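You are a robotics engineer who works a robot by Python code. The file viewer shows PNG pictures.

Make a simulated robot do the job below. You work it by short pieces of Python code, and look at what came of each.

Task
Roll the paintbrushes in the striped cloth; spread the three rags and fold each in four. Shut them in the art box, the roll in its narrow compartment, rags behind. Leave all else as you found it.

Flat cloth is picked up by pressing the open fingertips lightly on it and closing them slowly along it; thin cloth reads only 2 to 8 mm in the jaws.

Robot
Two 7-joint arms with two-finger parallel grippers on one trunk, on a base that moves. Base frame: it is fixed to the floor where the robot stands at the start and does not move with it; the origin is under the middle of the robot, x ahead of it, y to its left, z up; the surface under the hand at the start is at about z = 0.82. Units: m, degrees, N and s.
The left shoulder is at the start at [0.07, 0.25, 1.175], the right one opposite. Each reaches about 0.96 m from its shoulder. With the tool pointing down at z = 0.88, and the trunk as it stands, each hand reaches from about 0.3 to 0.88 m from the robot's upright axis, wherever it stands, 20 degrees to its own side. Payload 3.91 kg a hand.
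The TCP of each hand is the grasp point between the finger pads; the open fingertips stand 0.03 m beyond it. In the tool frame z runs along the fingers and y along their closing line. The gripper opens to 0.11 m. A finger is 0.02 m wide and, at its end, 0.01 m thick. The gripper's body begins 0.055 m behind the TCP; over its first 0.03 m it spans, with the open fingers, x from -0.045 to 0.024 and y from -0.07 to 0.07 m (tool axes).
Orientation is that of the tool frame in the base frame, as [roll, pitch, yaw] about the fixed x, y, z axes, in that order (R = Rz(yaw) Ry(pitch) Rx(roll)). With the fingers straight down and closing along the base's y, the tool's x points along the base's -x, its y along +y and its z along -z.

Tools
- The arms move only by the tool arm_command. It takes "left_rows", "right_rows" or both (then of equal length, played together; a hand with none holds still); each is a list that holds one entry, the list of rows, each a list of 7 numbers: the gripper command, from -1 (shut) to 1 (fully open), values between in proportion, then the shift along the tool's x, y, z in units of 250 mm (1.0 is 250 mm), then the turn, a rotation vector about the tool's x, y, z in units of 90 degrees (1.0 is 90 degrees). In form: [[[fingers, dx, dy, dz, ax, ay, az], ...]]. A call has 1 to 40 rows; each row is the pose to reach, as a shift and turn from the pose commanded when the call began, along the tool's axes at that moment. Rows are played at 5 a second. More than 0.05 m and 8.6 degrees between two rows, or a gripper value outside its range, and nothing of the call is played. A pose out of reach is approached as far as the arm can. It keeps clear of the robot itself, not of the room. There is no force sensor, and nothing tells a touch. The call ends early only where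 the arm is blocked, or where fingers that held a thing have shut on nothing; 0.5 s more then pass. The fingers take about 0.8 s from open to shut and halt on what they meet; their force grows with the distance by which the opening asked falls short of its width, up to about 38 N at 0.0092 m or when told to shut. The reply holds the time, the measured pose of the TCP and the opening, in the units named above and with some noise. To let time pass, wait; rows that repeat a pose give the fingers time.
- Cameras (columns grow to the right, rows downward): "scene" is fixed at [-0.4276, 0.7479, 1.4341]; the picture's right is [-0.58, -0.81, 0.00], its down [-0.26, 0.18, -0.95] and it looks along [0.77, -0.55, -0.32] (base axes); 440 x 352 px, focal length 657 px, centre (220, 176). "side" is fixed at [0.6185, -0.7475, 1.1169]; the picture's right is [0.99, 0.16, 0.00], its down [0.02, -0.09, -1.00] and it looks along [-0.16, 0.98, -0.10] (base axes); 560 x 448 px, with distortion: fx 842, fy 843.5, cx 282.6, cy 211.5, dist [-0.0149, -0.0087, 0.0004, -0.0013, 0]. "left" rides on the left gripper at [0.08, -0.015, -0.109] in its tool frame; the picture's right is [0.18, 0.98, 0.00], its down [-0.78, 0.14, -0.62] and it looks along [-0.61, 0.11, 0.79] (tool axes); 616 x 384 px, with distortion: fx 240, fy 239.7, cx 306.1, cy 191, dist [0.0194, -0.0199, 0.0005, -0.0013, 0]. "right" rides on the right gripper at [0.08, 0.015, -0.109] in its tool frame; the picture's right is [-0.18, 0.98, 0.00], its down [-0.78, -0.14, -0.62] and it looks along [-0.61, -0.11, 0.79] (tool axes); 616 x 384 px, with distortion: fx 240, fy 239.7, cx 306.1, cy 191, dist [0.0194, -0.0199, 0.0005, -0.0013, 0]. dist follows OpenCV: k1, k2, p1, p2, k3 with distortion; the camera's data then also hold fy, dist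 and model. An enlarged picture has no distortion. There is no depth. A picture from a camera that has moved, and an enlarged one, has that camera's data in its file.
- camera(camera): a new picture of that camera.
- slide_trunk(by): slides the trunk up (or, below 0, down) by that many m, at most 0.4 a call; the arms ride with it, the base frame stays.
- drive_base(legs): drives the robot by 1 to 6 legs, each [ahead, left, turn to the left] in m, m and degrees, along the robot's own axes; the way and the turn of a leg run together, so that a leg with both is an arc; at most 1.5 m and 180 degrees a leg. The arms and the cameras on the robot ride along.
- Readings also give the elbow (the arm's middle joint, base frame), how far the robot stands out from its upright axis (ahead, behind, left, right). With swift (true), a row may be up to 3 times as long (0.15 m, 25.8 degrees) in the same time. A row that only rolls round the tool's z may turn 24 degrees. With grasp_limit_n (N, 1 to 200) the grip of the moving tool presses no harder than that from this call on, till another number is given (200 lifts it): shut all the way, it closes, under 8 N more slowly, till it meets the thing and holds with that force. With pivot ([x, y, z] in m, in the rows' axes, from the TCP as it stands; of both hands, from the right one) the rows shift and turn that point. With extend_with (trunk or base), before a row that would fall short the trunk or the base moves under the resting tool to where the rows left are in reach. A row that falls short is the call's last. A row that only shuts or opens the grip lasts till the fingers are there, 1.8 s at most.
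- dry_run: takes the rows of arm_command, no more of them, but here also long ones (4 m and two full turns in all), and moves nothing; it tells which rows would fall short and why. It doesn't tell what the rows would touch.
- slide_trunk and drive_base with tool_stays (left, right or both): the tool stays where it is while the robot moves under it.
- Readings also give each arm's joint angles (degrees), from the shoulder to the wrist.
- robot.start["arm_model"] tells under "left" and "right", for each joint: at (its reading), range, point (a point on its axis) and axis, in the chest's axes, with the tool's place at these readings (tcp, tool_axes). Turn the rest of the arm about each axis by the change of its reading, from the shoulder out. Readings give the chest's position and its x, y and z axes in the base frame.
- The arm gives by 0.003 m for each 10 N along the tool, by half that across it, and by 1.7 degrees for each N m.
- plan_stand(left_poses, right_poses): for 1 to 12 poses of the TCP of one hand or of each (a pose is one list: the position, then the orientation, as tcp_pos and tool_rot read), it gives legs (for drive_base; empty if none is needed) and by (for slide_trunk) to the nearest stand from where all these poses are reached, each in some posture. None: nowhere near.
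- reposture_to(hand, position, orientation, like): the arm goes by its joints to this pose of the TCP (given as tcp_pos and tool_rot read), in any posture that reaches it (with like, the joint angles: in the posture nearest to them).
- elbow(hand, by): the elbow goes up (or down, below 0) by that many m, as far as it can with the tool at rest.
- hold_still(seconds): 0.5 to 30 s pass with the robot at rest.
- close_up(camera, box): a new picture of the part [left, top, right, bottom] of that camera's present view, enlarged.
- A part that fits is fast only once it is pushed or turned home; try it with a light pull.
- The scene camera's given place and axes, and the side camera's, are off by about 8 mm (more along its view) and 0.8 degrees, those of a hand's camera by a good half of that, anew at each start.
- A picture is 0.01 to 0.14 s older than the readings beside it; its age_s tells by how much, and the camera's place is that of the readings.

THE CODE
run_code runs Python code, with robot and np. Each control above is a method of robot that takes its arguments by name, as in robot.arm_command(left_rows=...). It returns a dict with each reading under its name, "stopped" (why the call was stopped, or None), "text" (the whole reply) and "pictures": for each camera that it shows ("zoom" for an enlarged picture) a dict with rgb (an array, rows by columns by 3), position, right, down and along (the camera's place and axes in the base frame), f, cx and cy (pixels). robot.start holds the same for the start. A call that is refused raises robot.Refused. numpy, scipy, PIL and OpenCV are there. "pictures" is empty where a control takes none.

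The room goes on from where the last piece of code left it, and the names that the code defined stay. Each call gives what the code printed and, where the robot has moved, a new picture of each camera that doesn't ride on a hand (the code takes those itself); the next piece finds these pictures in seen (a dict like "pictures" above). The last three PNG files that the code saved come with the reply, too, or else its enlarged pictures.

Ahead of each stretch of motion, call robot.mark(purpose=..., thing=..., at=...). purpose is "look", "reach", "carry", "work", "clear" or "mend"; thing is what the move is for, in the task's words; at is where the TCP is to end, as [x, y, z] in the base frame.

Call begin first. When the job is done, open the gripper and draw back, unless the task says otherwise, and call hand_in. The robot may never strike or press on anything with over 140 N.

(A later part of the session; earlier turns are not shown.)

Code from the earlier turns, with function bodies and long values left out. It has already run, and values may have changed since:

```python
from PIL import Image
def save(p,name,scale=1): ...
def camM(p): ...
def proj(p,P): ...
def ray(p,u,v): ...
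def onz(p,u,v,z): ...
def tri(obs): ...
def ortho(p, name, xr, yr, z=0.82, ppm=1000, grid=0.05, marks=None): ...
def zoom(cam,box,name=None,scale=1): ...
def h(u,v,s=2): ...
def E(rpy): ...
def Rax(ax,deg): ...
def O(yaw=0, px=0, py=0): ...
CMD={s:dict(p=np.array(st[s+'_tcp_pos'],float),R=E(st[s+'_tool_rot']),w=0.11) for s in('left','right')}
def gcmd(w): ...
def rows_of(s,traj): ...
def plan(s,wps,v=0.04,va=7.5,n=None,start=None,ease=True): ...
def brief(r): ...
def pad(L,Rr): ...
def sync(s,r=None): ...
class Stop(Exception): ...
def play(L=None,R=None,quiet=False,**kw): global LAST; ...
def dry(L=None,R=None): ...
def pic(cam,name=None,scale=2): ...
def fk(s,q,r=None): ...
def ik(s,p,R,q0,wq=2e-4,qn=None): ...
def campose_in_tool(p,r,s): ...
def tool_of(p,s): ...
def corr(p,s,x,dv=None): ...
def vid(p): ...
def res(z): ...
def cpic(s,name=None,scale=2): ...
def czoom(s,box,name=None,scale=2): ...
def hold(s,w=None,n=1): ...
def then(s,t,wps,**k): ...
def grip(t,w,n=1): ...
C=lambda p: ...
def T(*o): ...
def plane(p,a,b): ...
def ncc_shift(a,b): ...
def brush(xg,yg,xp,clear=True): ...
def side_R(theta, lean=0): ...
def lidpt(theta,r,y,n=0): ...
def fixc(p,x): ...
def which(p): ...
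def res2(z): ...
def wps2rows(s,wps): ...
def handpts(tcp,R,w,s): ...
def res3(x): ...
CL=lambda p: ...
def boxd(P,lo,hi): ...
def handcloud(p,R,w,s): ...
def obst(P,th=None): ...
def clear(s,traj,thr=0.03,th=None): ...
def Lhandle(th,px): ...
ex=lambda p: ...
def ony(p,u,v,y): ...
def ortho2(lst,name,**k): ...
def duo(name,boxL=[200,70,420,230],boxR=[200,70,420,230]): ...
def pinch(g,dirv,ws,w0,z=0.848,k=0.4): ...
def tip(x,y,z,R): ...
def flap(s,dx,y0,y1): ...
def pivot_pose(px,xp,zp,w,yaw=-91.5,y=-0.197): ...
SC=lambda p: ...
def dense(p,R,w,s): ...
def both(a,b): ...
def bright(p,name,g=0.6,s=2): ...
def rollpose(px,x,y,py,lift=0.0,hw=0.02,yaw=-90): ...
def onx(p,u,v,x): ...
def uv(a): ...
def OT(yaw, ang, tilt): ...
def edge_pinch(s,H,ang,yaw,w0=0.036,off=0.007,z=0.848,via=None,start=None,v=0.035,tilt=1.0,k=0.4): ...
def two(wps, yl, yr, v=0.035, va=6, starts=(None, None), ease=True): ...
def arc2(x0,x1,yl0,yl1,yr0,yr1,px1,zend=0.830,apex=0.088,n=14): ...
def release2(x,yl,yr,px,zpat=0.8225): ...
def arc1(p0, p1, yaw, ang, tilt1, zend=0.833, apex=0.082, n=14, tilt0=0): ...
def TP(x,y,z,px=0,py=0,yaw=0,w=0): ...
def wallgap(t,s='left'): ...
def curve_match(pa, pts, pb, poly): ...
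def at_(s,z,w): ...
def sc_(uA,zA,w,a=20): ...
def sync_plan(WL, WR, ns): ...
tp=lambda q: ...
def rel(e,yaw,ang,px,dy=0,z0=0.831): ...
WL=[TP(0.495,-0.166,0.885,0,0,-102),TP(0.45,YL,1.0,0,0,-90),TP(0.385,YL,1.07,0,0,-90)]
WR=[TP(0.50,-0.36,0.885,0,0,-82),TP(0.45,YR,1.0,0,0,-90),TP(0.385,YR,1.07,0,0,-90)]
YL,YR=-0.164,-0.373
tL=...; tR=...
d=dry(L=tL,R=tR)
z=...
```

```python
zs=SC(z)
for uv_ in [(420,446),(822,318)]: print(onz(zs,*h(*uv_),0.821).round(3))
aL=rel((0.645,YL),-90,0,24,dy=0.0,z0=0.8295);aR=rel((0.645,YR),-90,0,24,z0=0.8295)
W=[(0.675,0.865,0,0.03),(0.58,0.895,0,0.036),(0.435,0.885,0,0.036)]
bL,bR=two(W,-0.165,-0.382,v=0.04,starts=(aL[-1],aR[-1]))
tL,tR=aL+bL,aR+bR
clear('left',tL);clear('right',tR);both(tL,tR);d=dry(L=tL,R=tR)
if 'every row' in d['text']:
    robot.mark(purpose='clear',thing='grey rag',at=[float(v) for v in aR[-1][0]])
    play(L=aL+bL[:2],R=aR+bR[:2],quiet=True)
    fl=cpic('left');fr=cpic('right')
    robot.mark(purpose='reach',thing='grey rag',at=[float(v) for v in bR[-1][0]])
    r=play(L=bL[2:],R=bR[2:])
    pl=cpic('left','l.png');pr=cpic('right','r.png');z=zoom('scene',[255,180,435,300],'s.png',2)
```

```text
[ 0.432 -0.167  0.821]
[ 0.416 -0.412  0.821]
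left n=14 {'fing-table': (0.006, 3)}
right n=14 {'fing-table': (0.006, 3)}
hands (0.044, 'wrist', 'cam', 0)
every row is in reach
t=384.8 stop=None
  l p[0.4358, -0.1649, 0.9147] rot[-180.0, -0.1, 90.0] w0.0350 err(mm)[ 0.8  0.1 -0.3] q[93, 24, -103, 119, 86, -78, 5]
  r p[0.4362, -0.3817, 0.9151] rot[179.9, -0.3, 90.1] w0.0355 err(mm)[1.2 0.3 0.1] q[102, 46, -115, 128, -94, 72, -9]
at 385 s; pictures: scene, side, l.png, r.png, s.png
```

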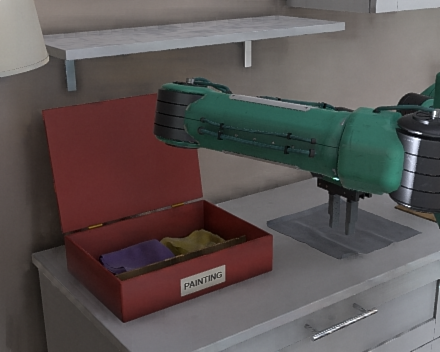

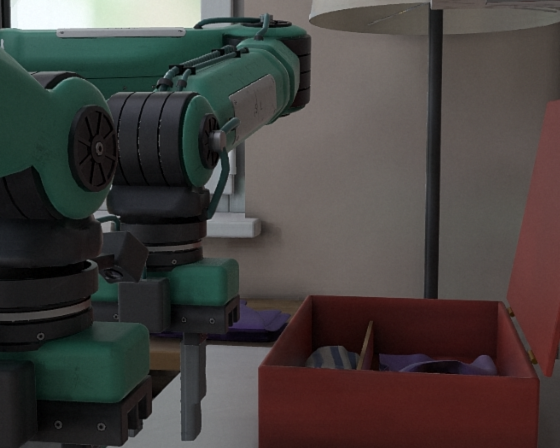

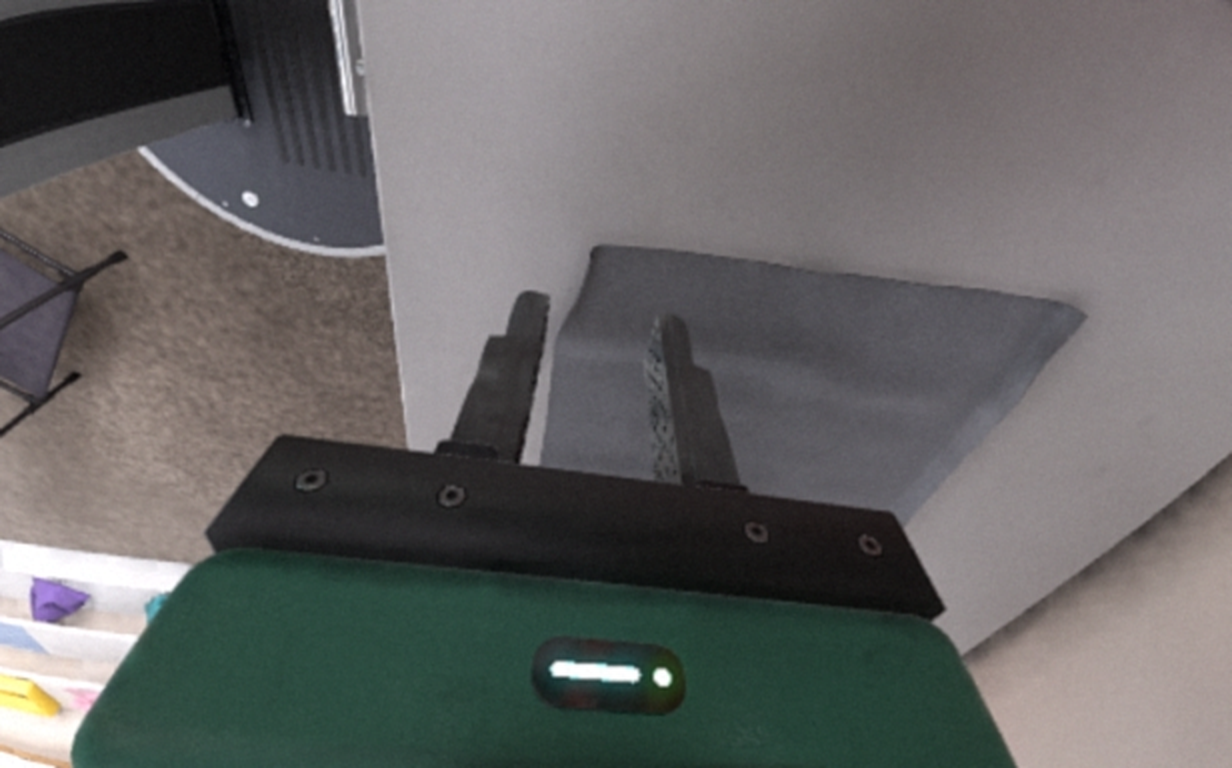

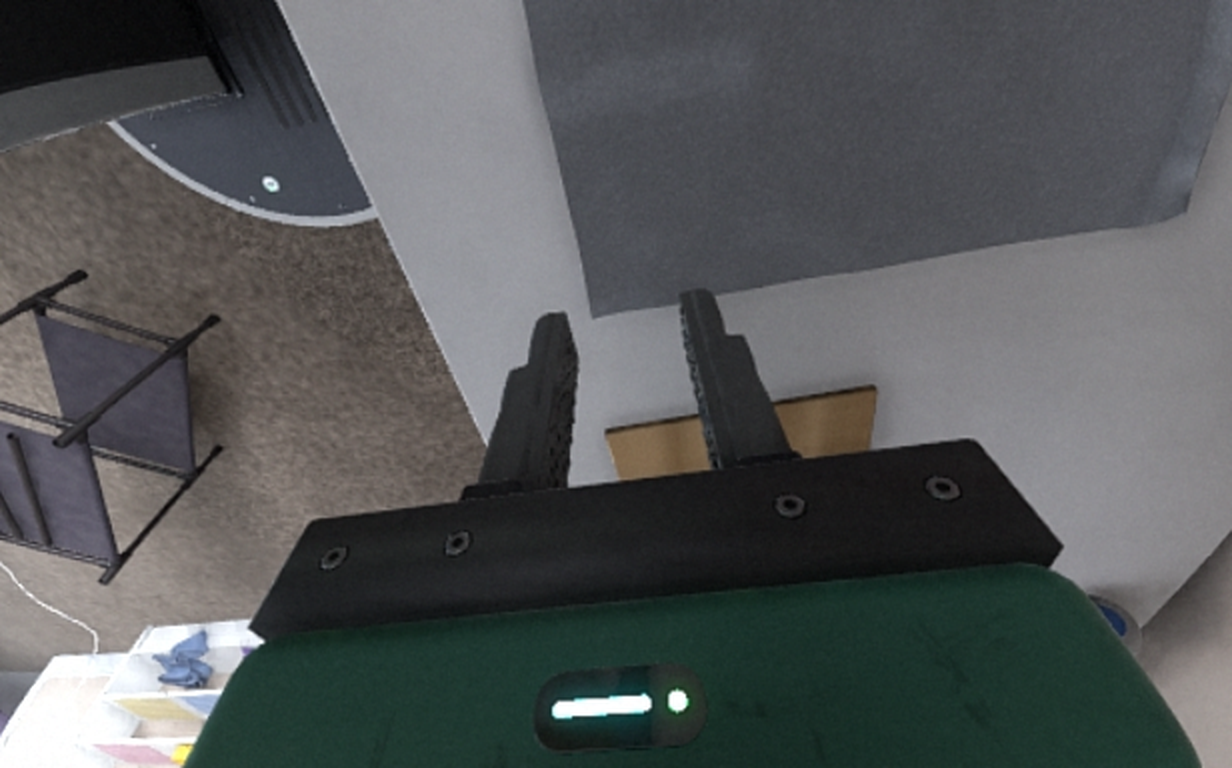

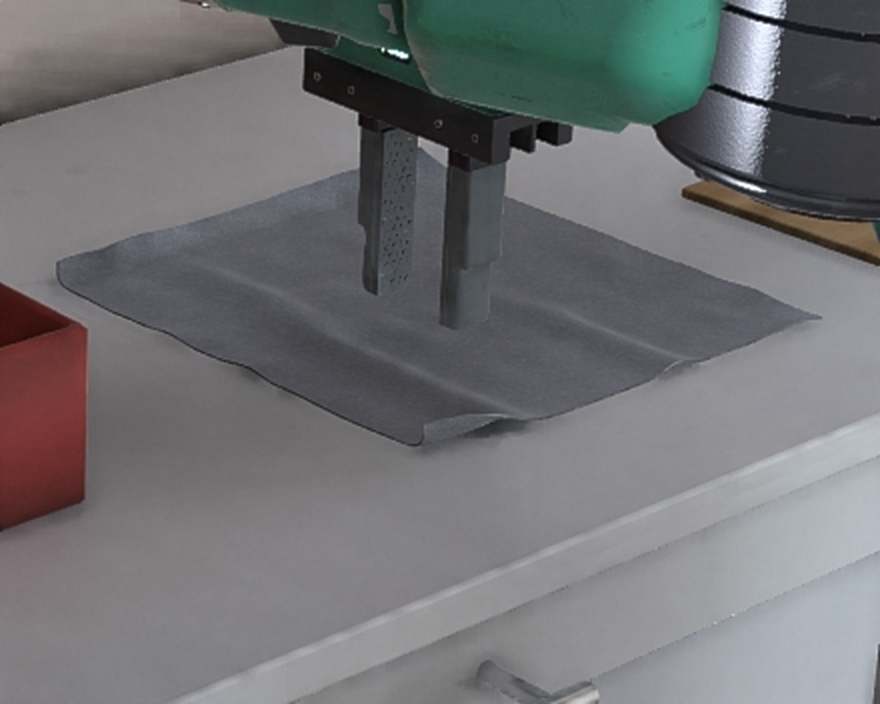

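```python
print('L near',onz(pl,*h(596,247),0.826).round(4),'L far',onz(pl,*h(1086,316),0.828).round(4),onz(pl,*h(1060,301),0.822).round(4))
print('R near',onz(pr,*h(593,318),0.8215).round(4),'R far',onz(pr,*h(1188,210),0.826).round(4),onz(pr,*h(1150,226),0.822).round(4))
ia=ortho(pl,'oa.png',(0.39,0.71),(-0.29,-0.13),z=0.822,ppm=2800,grid=0.02)
ib=ortho(pr,'ob.png',(0.39,0.71),(-0.45,-0.29),z=0.822,ppm=2800,grid=0.02)
Image.fromarray(np.concatenate([np.array(Image.open('oa.png').convert('RGB')),np.array(Image.open('ob.png').convert('RGB'))],1)).save('o.png')
ia=ortho(fl,'oa.png',(0.58,0.72),(-0.26,-0.12),z=0.824,ppm=4000,grid=0.02)
ib=ortho(fr,'ob.png',(0.58,0.72),(-0.44,-0.30),z=0.824,ppm=4000,grid=0.02)
Image.fromarray(np.concatenate([np.array(Image.open('oa.png').convert('RGB')),np.array(Image.open('ob.png').convert('RGB'))],1)).save('o2.png')
a=czoom('left',[250,100,370,190]);ortho(a,'o3.png',(0.39,0.49),(-0.24,-0.14),z=0.824,ppm=7000,grid=0.01)
Image.open('o.png').save('o.png');Image.open('o2.png').save('o2.png')
```

```text
L near [ 0.4323 -0.1625  0.826 ] L far [ 0.664  -0.1519  0.828 ] [ 0.6525 -0.1495  0.822 ]
R near [ 0.4177 -0.4111  0.8215] R far [ 0.6725 -0.4018  0.826 ] [ 0.6625 -0.4089  0.822 ]
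at 385 s; pictures: o3.png, o.png, o2.png
```

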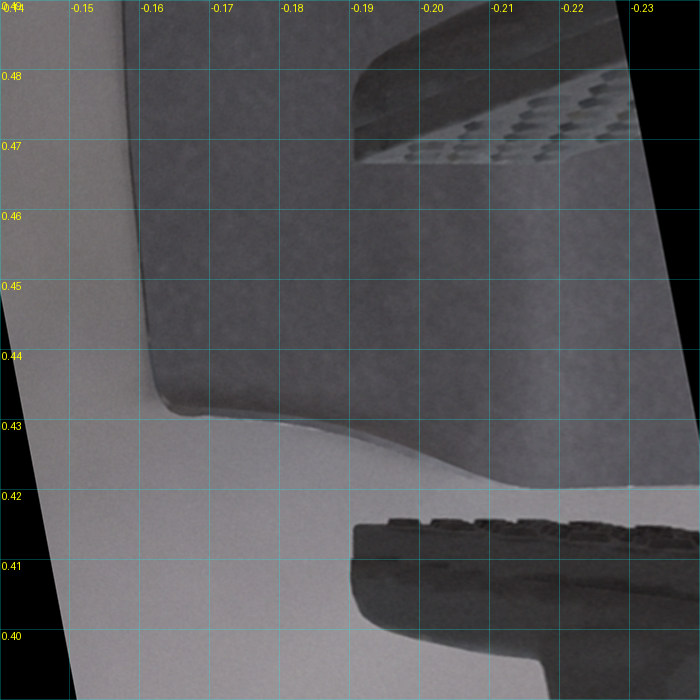

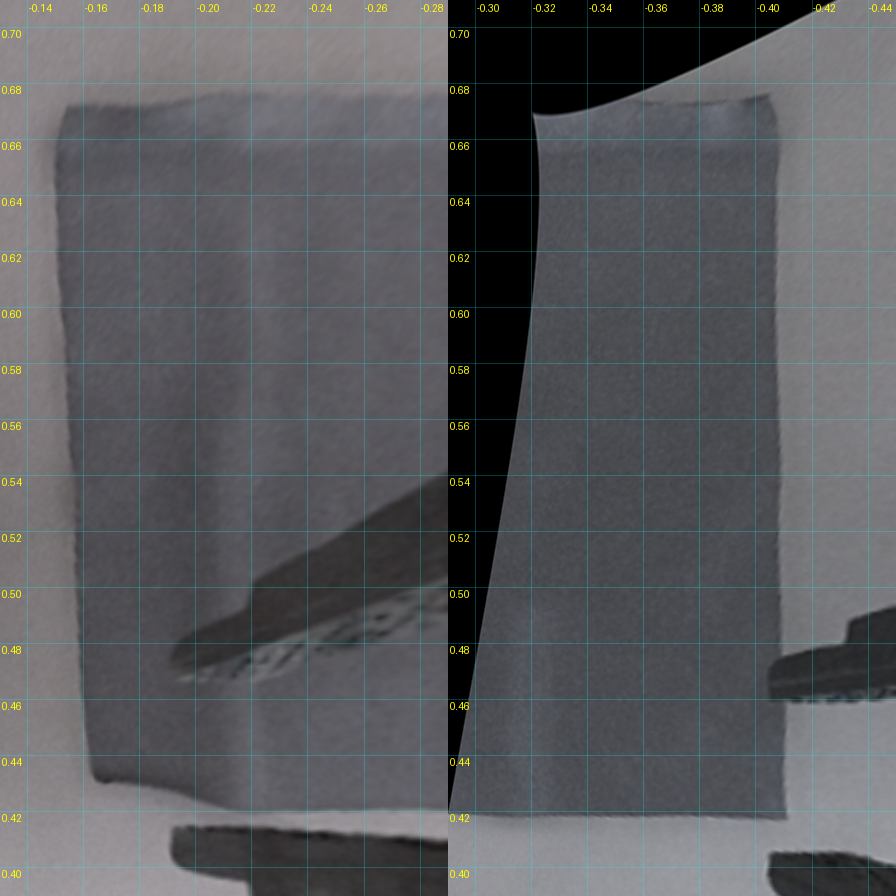

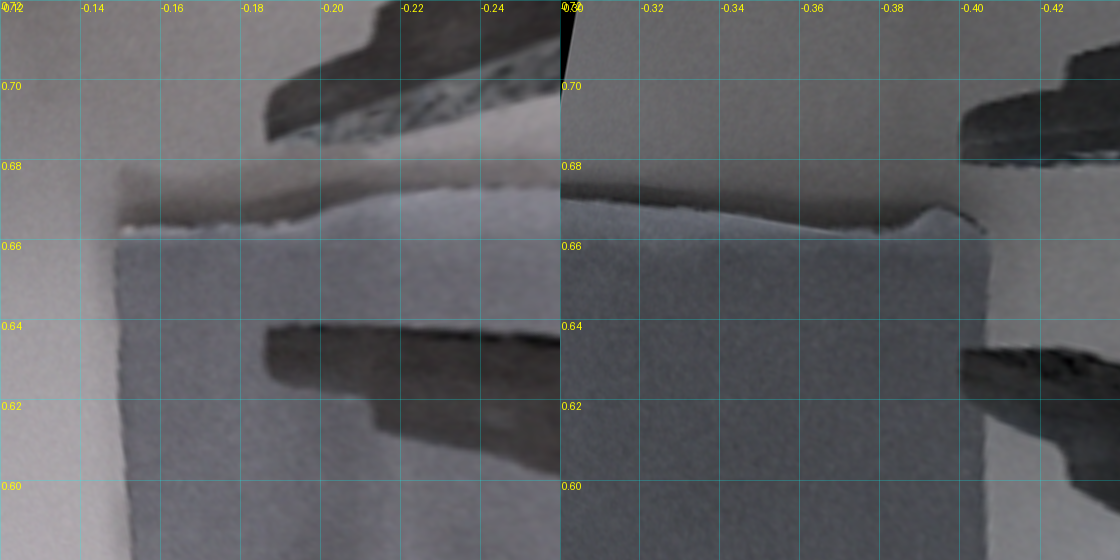

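```python
tL=edge_pinch('left',(0.4295,-0.179),0,-90,w0=0.031,off=0.010)
tR=edge_pinch('right',(0.418,-0.393),0,-90)
both(tL,tR);d=dry(L=tL,R=tR)
if 'every row' in d['text']:
    robot.mark(purpose='reach',thing='grey rag',at=[float(v) for v in tR[-1][0]])
    r=play(L=tL,R=tR)
    a,b=duo('d.png');z=zoom('scene',[255,180,435,300],'s.png',2)
```

```text
hands (0.049, 'wrist', 'cam', 1)
every row is in reach
t=387.6 stop=None
  l p[0.4458, -0.1796, 0.8501] rot[179.0, -0.4, 89.9] w0.0023 err(mm)[ 0.5 -0.6  2.1] q[88, 21, -108, 114, 80, -74, 5]
  r p[0.4416, -0.3924, 0.8499] rot[178.9, -0.3, 90.2] w0.0025 err(mm)[0.3 0.6 1.9] q[96, 46, -119, 125, -102, 67, -9]
at 388 s; pictures: scene, side, d.png, s.png
```

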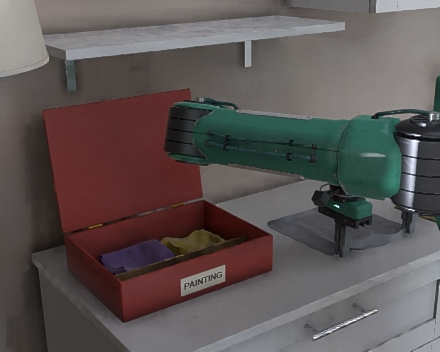

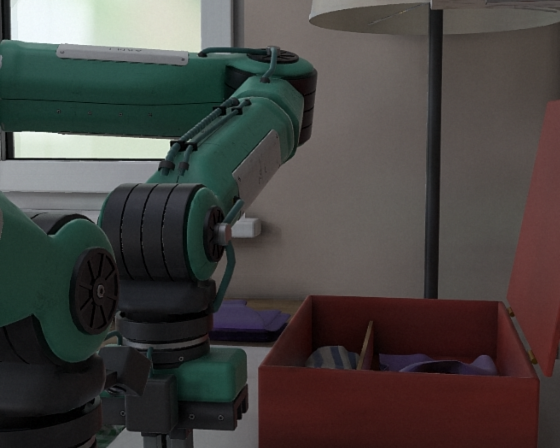

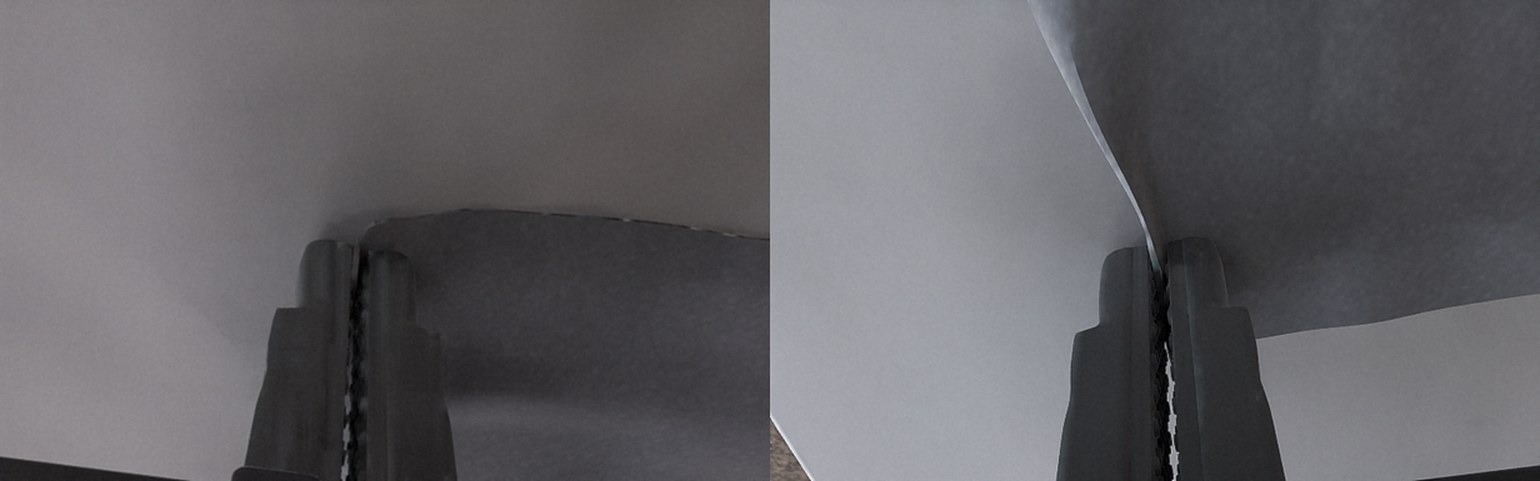

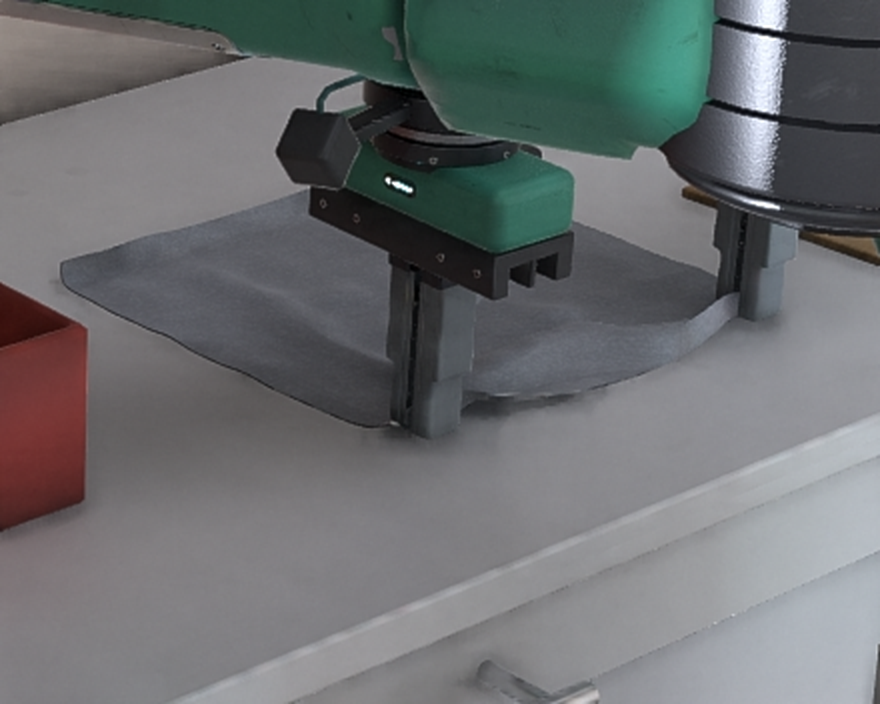

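```python
zs=SC(zoom('scene',[322,240,362,272],'s.png',2))
a=czoom('left',[275,125,335,175]);bright(a,'l.png',0.6)
```

```text
at 388 s; pictures: s.png, l.png
```

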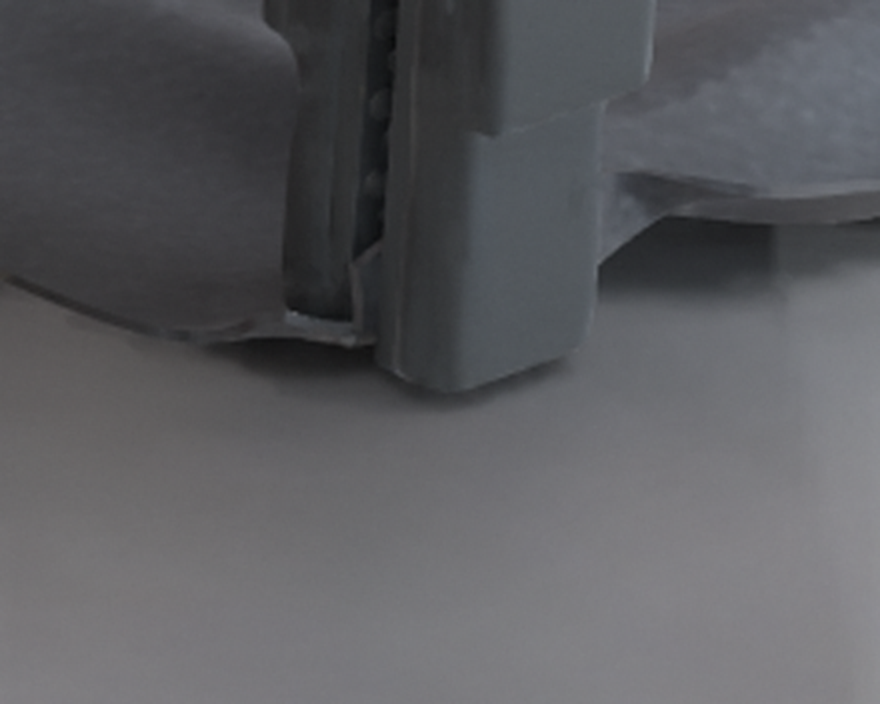

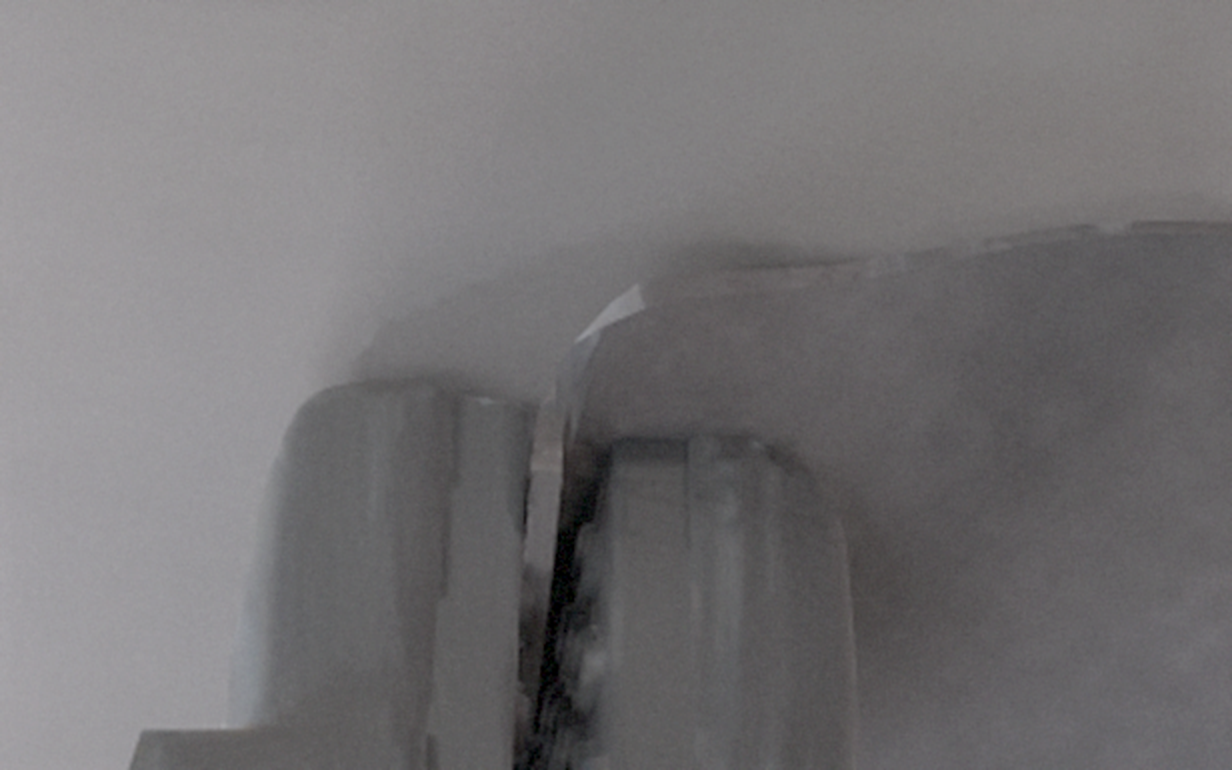

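```python
eL=(0.649,-0.169);eR=(0.647,-0.387)
p0L=CMD['left']['p'][:2];p0R=CMD['right']['p'][:2]
tL=arc1(p0L,eL,-90,0,27,zend=.831,apex=.082,tilt0=1);tR=arc1(p0R,eR,-90,0,27,zend=.831,apex=.082,tilt0=1)
both(tL,tR);d=dry(L=tL,R=tR)
if 'every row' in d['text']:
    robot.mark(purpose='work',thing='grey rag',at=[float(v) for v in tR[-1][0]])
    r=play(L=tL,R=tR)
    a,b=duo('d.png',[150,70,420,240],[180,60,450,230]);z=zoom('scene',[255,180,435,300],'s.png',2)
```

```text
hands (0.049, 'wrist', 'cam', 0)
every row is in reach
t=391.0 stop=None
  l p[0.6634, -0.169, 0.8579] rot[-153.0, -0.1, 90.0] w0.0021 err(mm)[0.8 0.  0.2] q[82, 5, -99, 48, 109, -98, -48]
  r p[0.6617, -0.3862, 0.8578] rot[-153.2, -0.3, 89.9] w0.0025 err(mm)[1.1 0.8 0.1] q[88, 22, -110, 60, -65, 93, -56]
at 391 s; pictures: scene, side, d.png, s.png
```

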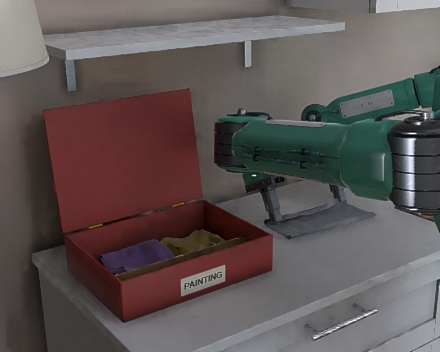

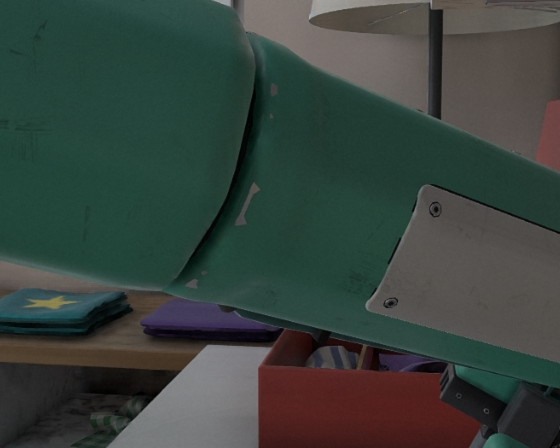

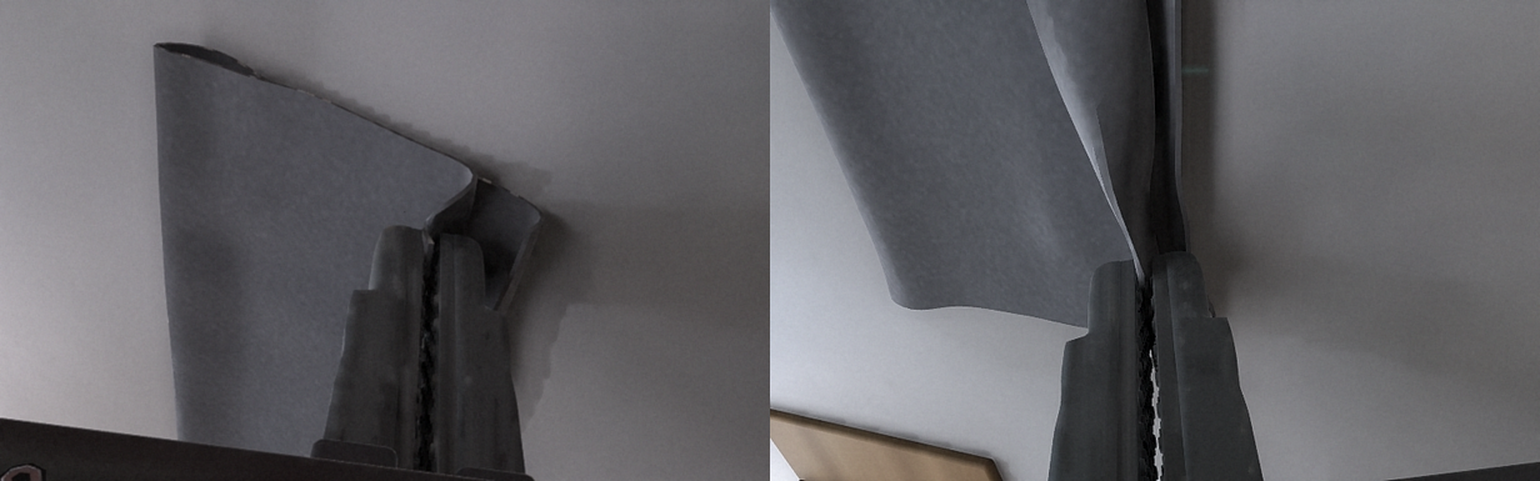

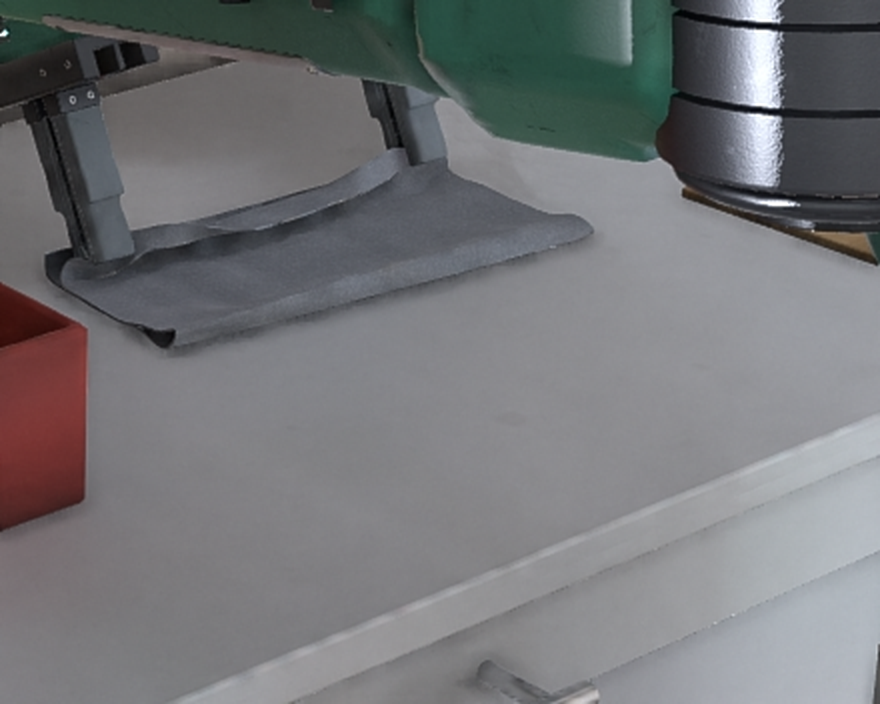

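```python
aL=rel(eL,-90,0,27);aR=rel(eR,-90,0,27)
bL=plan('left',[(np.array([0.675,-0.16,0.905]),O(-86),0.03),(np.array([0.62,-0.09,0.975]),O(-65),0.045),(np.array([0.57,0.15,0.975]),O(-10),0.055)],start=aL[-1],v=0.04,va=8)
bR=plan('right',[(np.array([0.675,-0.388,0.905]),O(-84),0.03),(np.array([0.60,-0.39,0.92]),O(0),0.038)],start=aR[-1],n=len(bL))
tL,tR=aL+bL,aR+bR
clear('left',tL);clear('right',tR);both(tL,tR);d=dry(L=tL,R=tR)
if 'every row' in d['text']:
    robot.mark(purpose='clear',thing='grey rag',at=[float(v) for v in aR[-1][0]])
    play(L=aL+bL[:3],R=aR+bR[:3],quiet=True)
    fl=cpic('left','l.png');fr=cpic('right')
    robot.mark(purpose='reach',thing='grey rag',at=[float(v) for v in bR[-1][0]])
    r=play(L=bL[3:],R=bR[3:])
    pr=cpic('right','r.png');z=zoom('scene',[255,180,435,300],'s.png',2)
```

```text
left n=17 {'fing-table': (0.008, 3)}
right n=17 {'fing-table': (0.008, 3)}
hands (0.053, 'wrist', 'cam', 0)
every row is in reach
t=396.8 stop=None
  l p[0.5702, 0.15, 0.9756] rot[179.8, -0.1, 170.0] w0.0560 err(mm)[ 0.2 -0.   0.6] q[103, 60, -107, 104, 95, -83, 33]
  r p[0.6005, -0.3895, 0.9191] rot[-179.8, -0.1, -179.9] w0.0365 err(mm)[ 0.5  0.5 -0.9] q[99, 38, -110, 99, -86, 75, -122]
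at 397 s; pictures: scene, side, l.png, r.png, s.png
```

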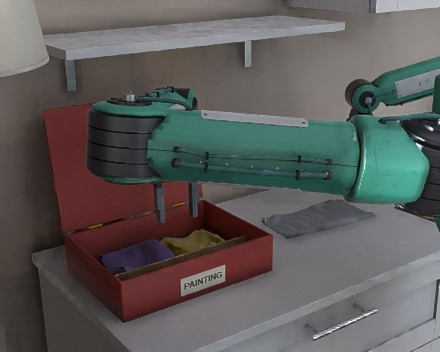

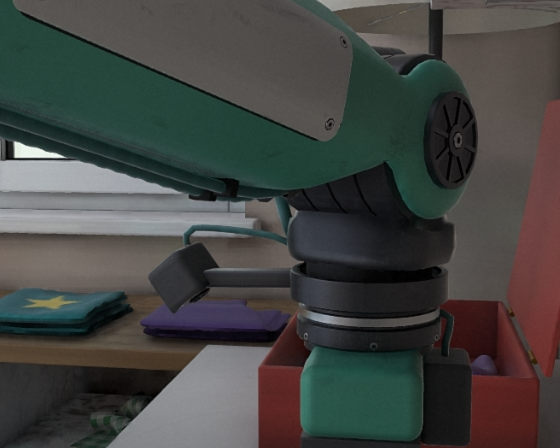

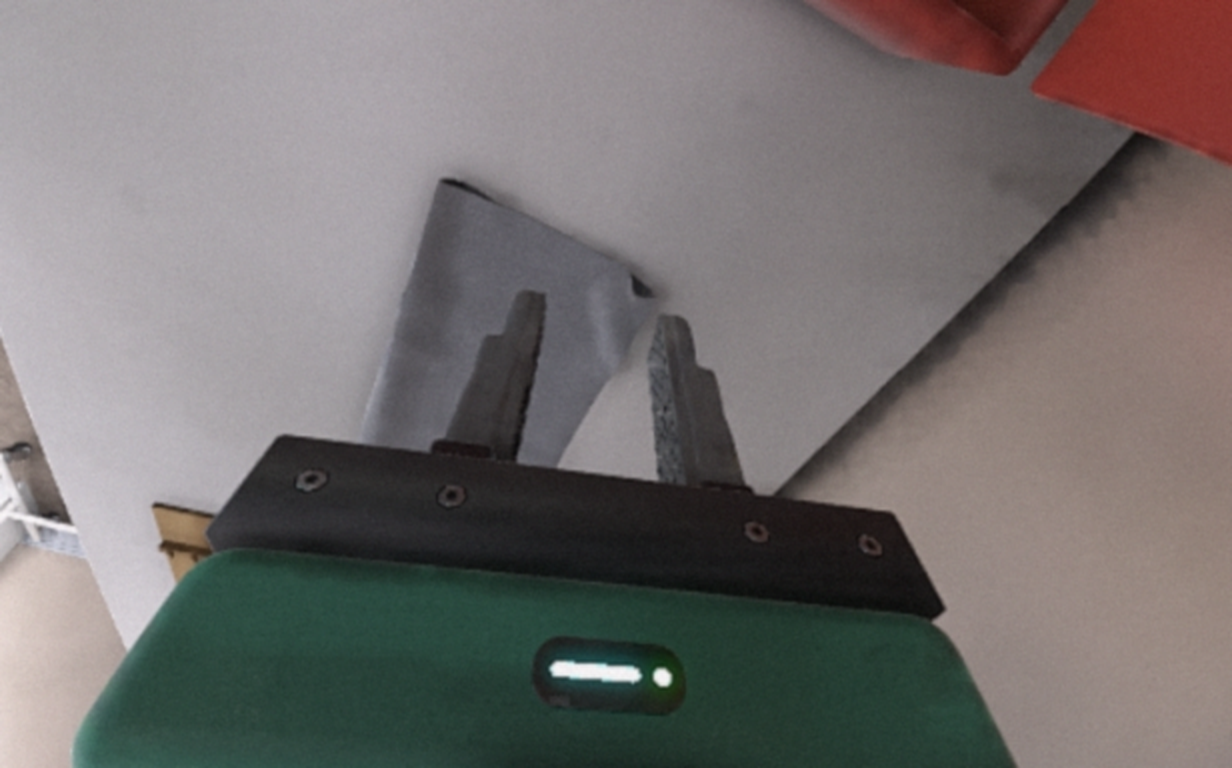

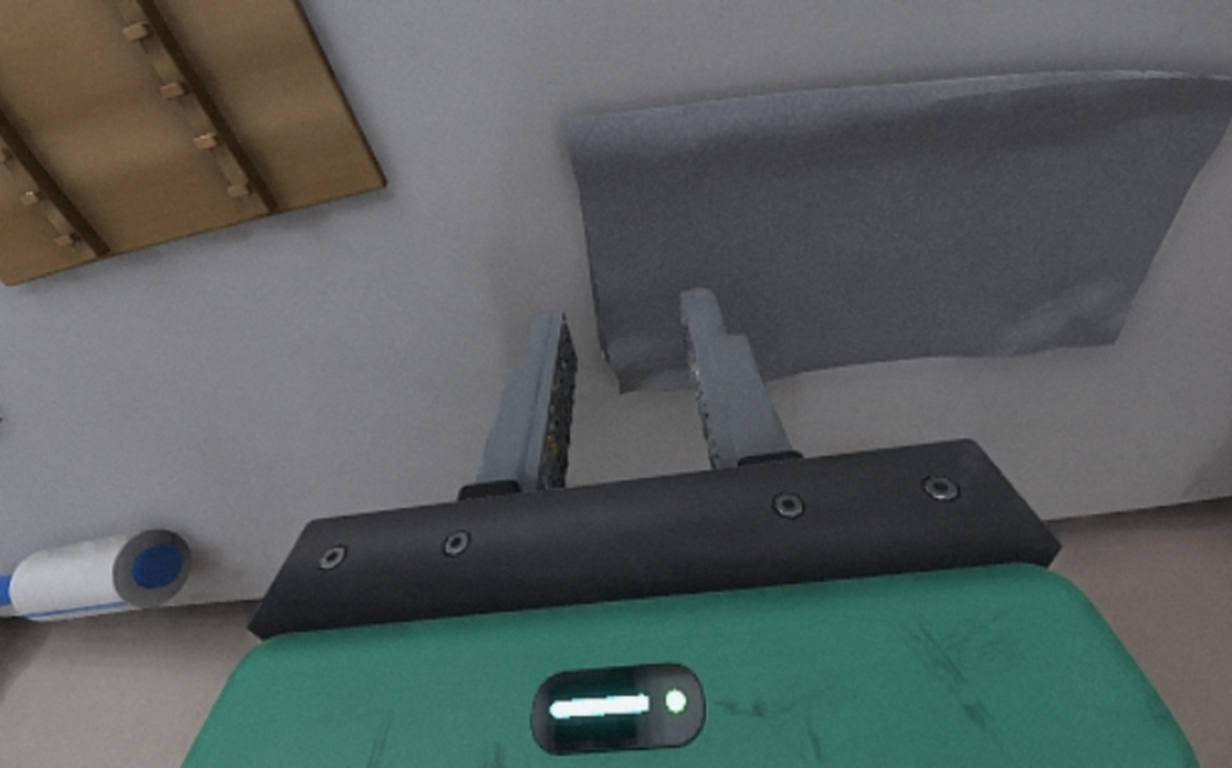

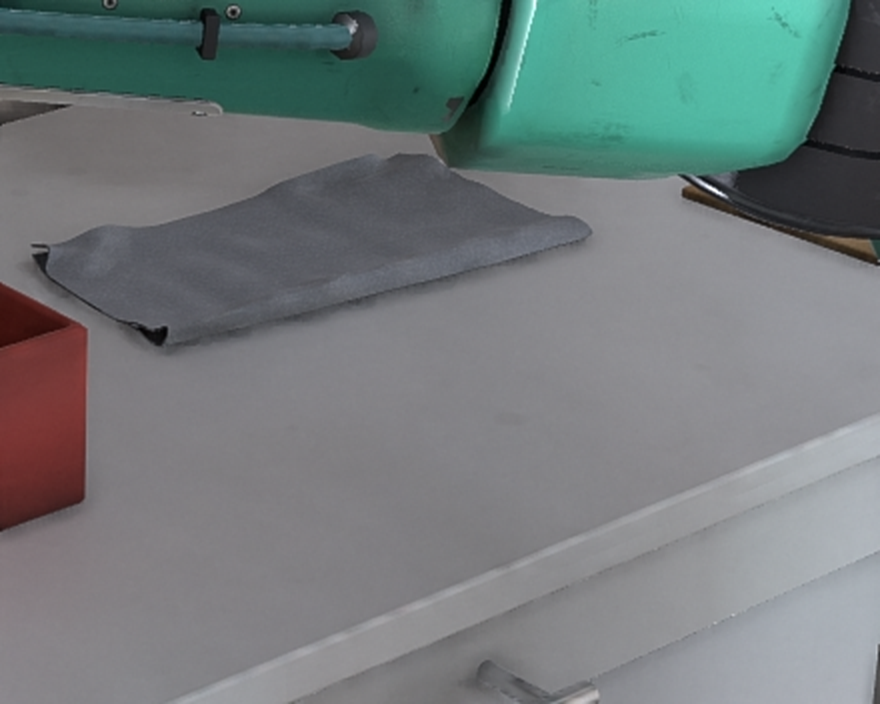

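```python
ortho(pr,'o.png',(0.52,0.72),(-0.44,-0.12),z=0.824,ppm=4000,grid=0.02)
b=czoom('right',[250,45,370,205]);bright(b,'r.png',0.7)
ortho(b,'o2.png',(0.54,0.70),(-0.44,-0.36),z=0.824,ppm=6000,grid=0.01)
```

```text
at 397 s; pictures: o.png, r.png, o2.png
```

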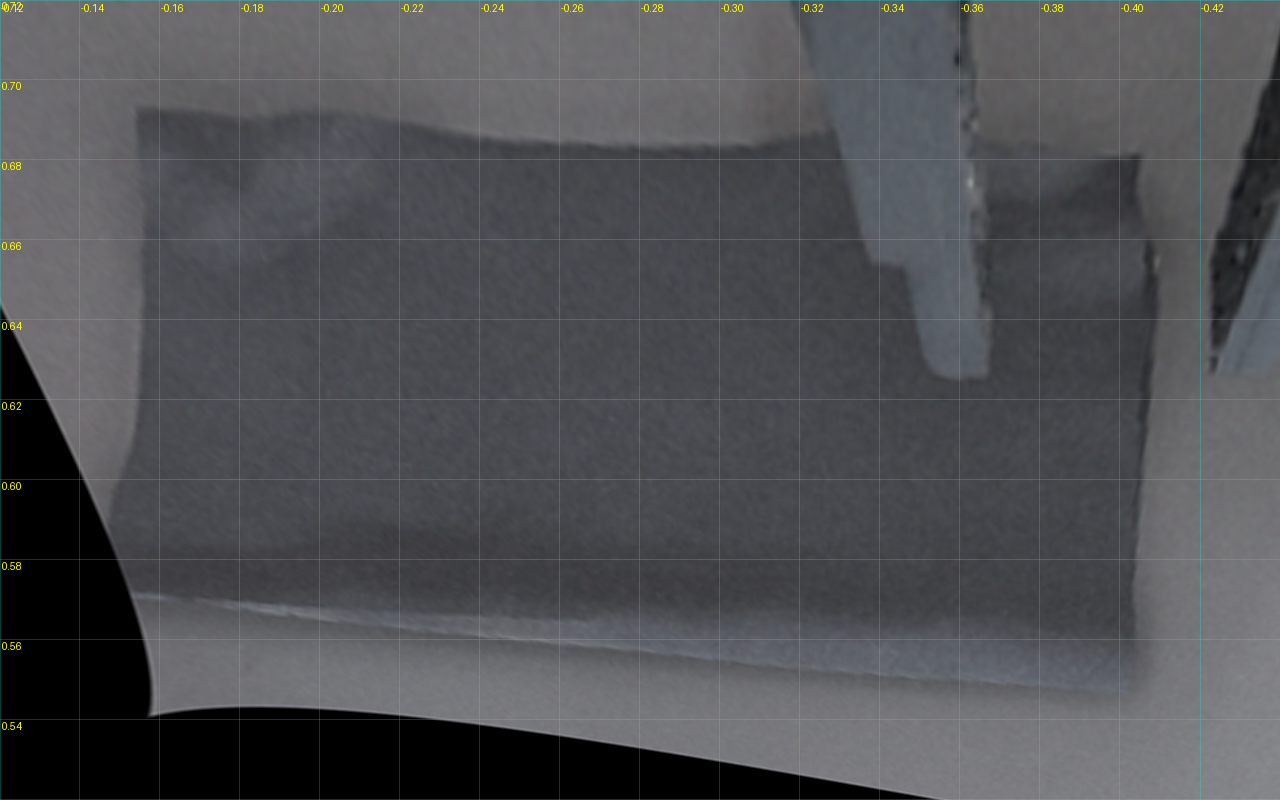

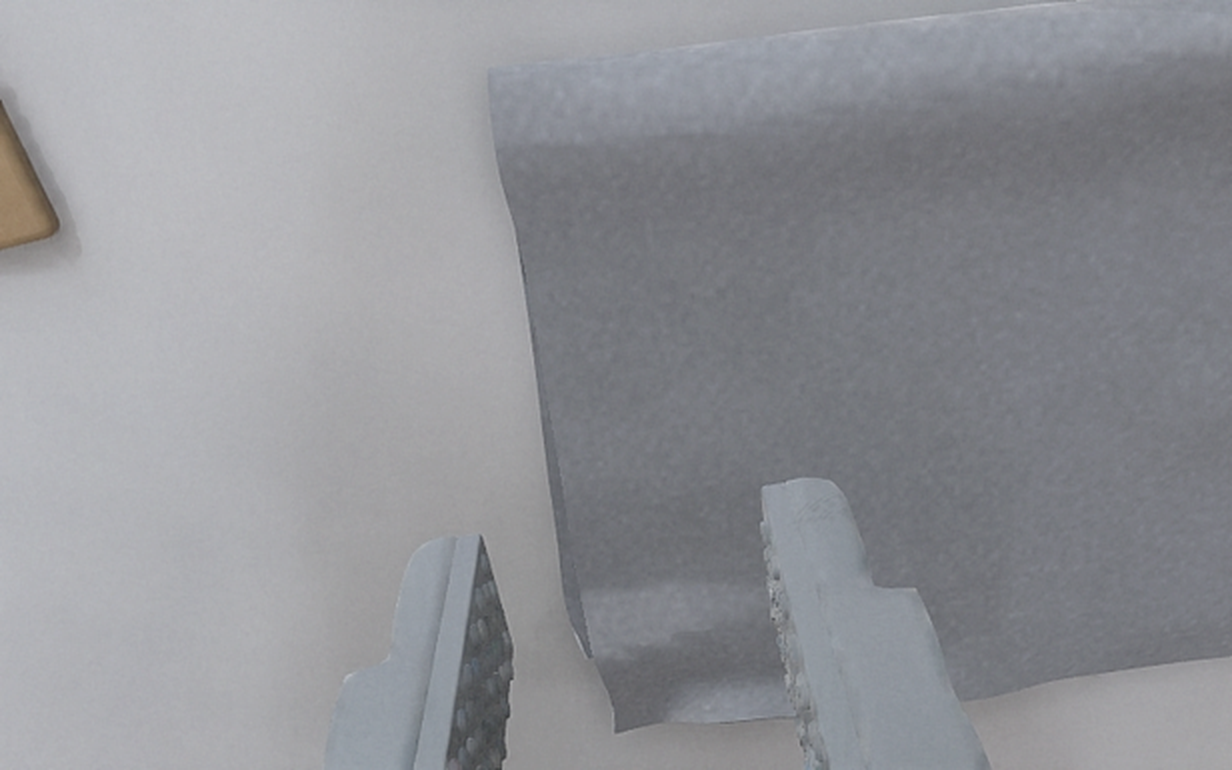

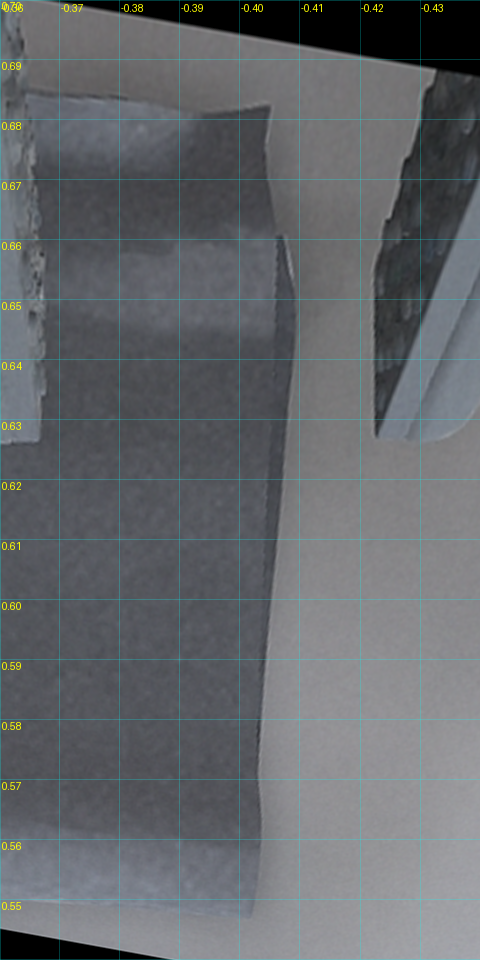

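```python
tR=edge_pinch('right',(0.608,-0.406),90,0,w0=0.038,tilt=1.8,z=0.8483)
d=dry(R=tR)
if 'every row' in d['text']:
    robot.mark(purpose='reach',thing='grey rag',at=[float(v) for v in tR[-1][0]])
    r=play(R=tR)
    b=czoom('right',[220,50,420,200]);bright(b,'r.png',0.7);z=zoom('scene',[255,180,435,300],'s.png',2)
```

```text
every row is in reach
t=399.1 stop=None
  l p[0.5706, 0.1499, 0.9755] rot[179.8, -0.1, 170.0] w0.0560 err(mm)[ 0.6 -0.1  0.5] q[104, 60, -108, 104, 95, -83, 33]
  r p[0.6091, -0.3814, 0.85] rot[178.1, 0.1, -179.8] w0.0061 err(mm)[ 1.1 -0.1  1.7] q[92, 36, -112, 94, -89, 68, -123]
at 399 s; pictures: scene, side, r.png, s.png
```

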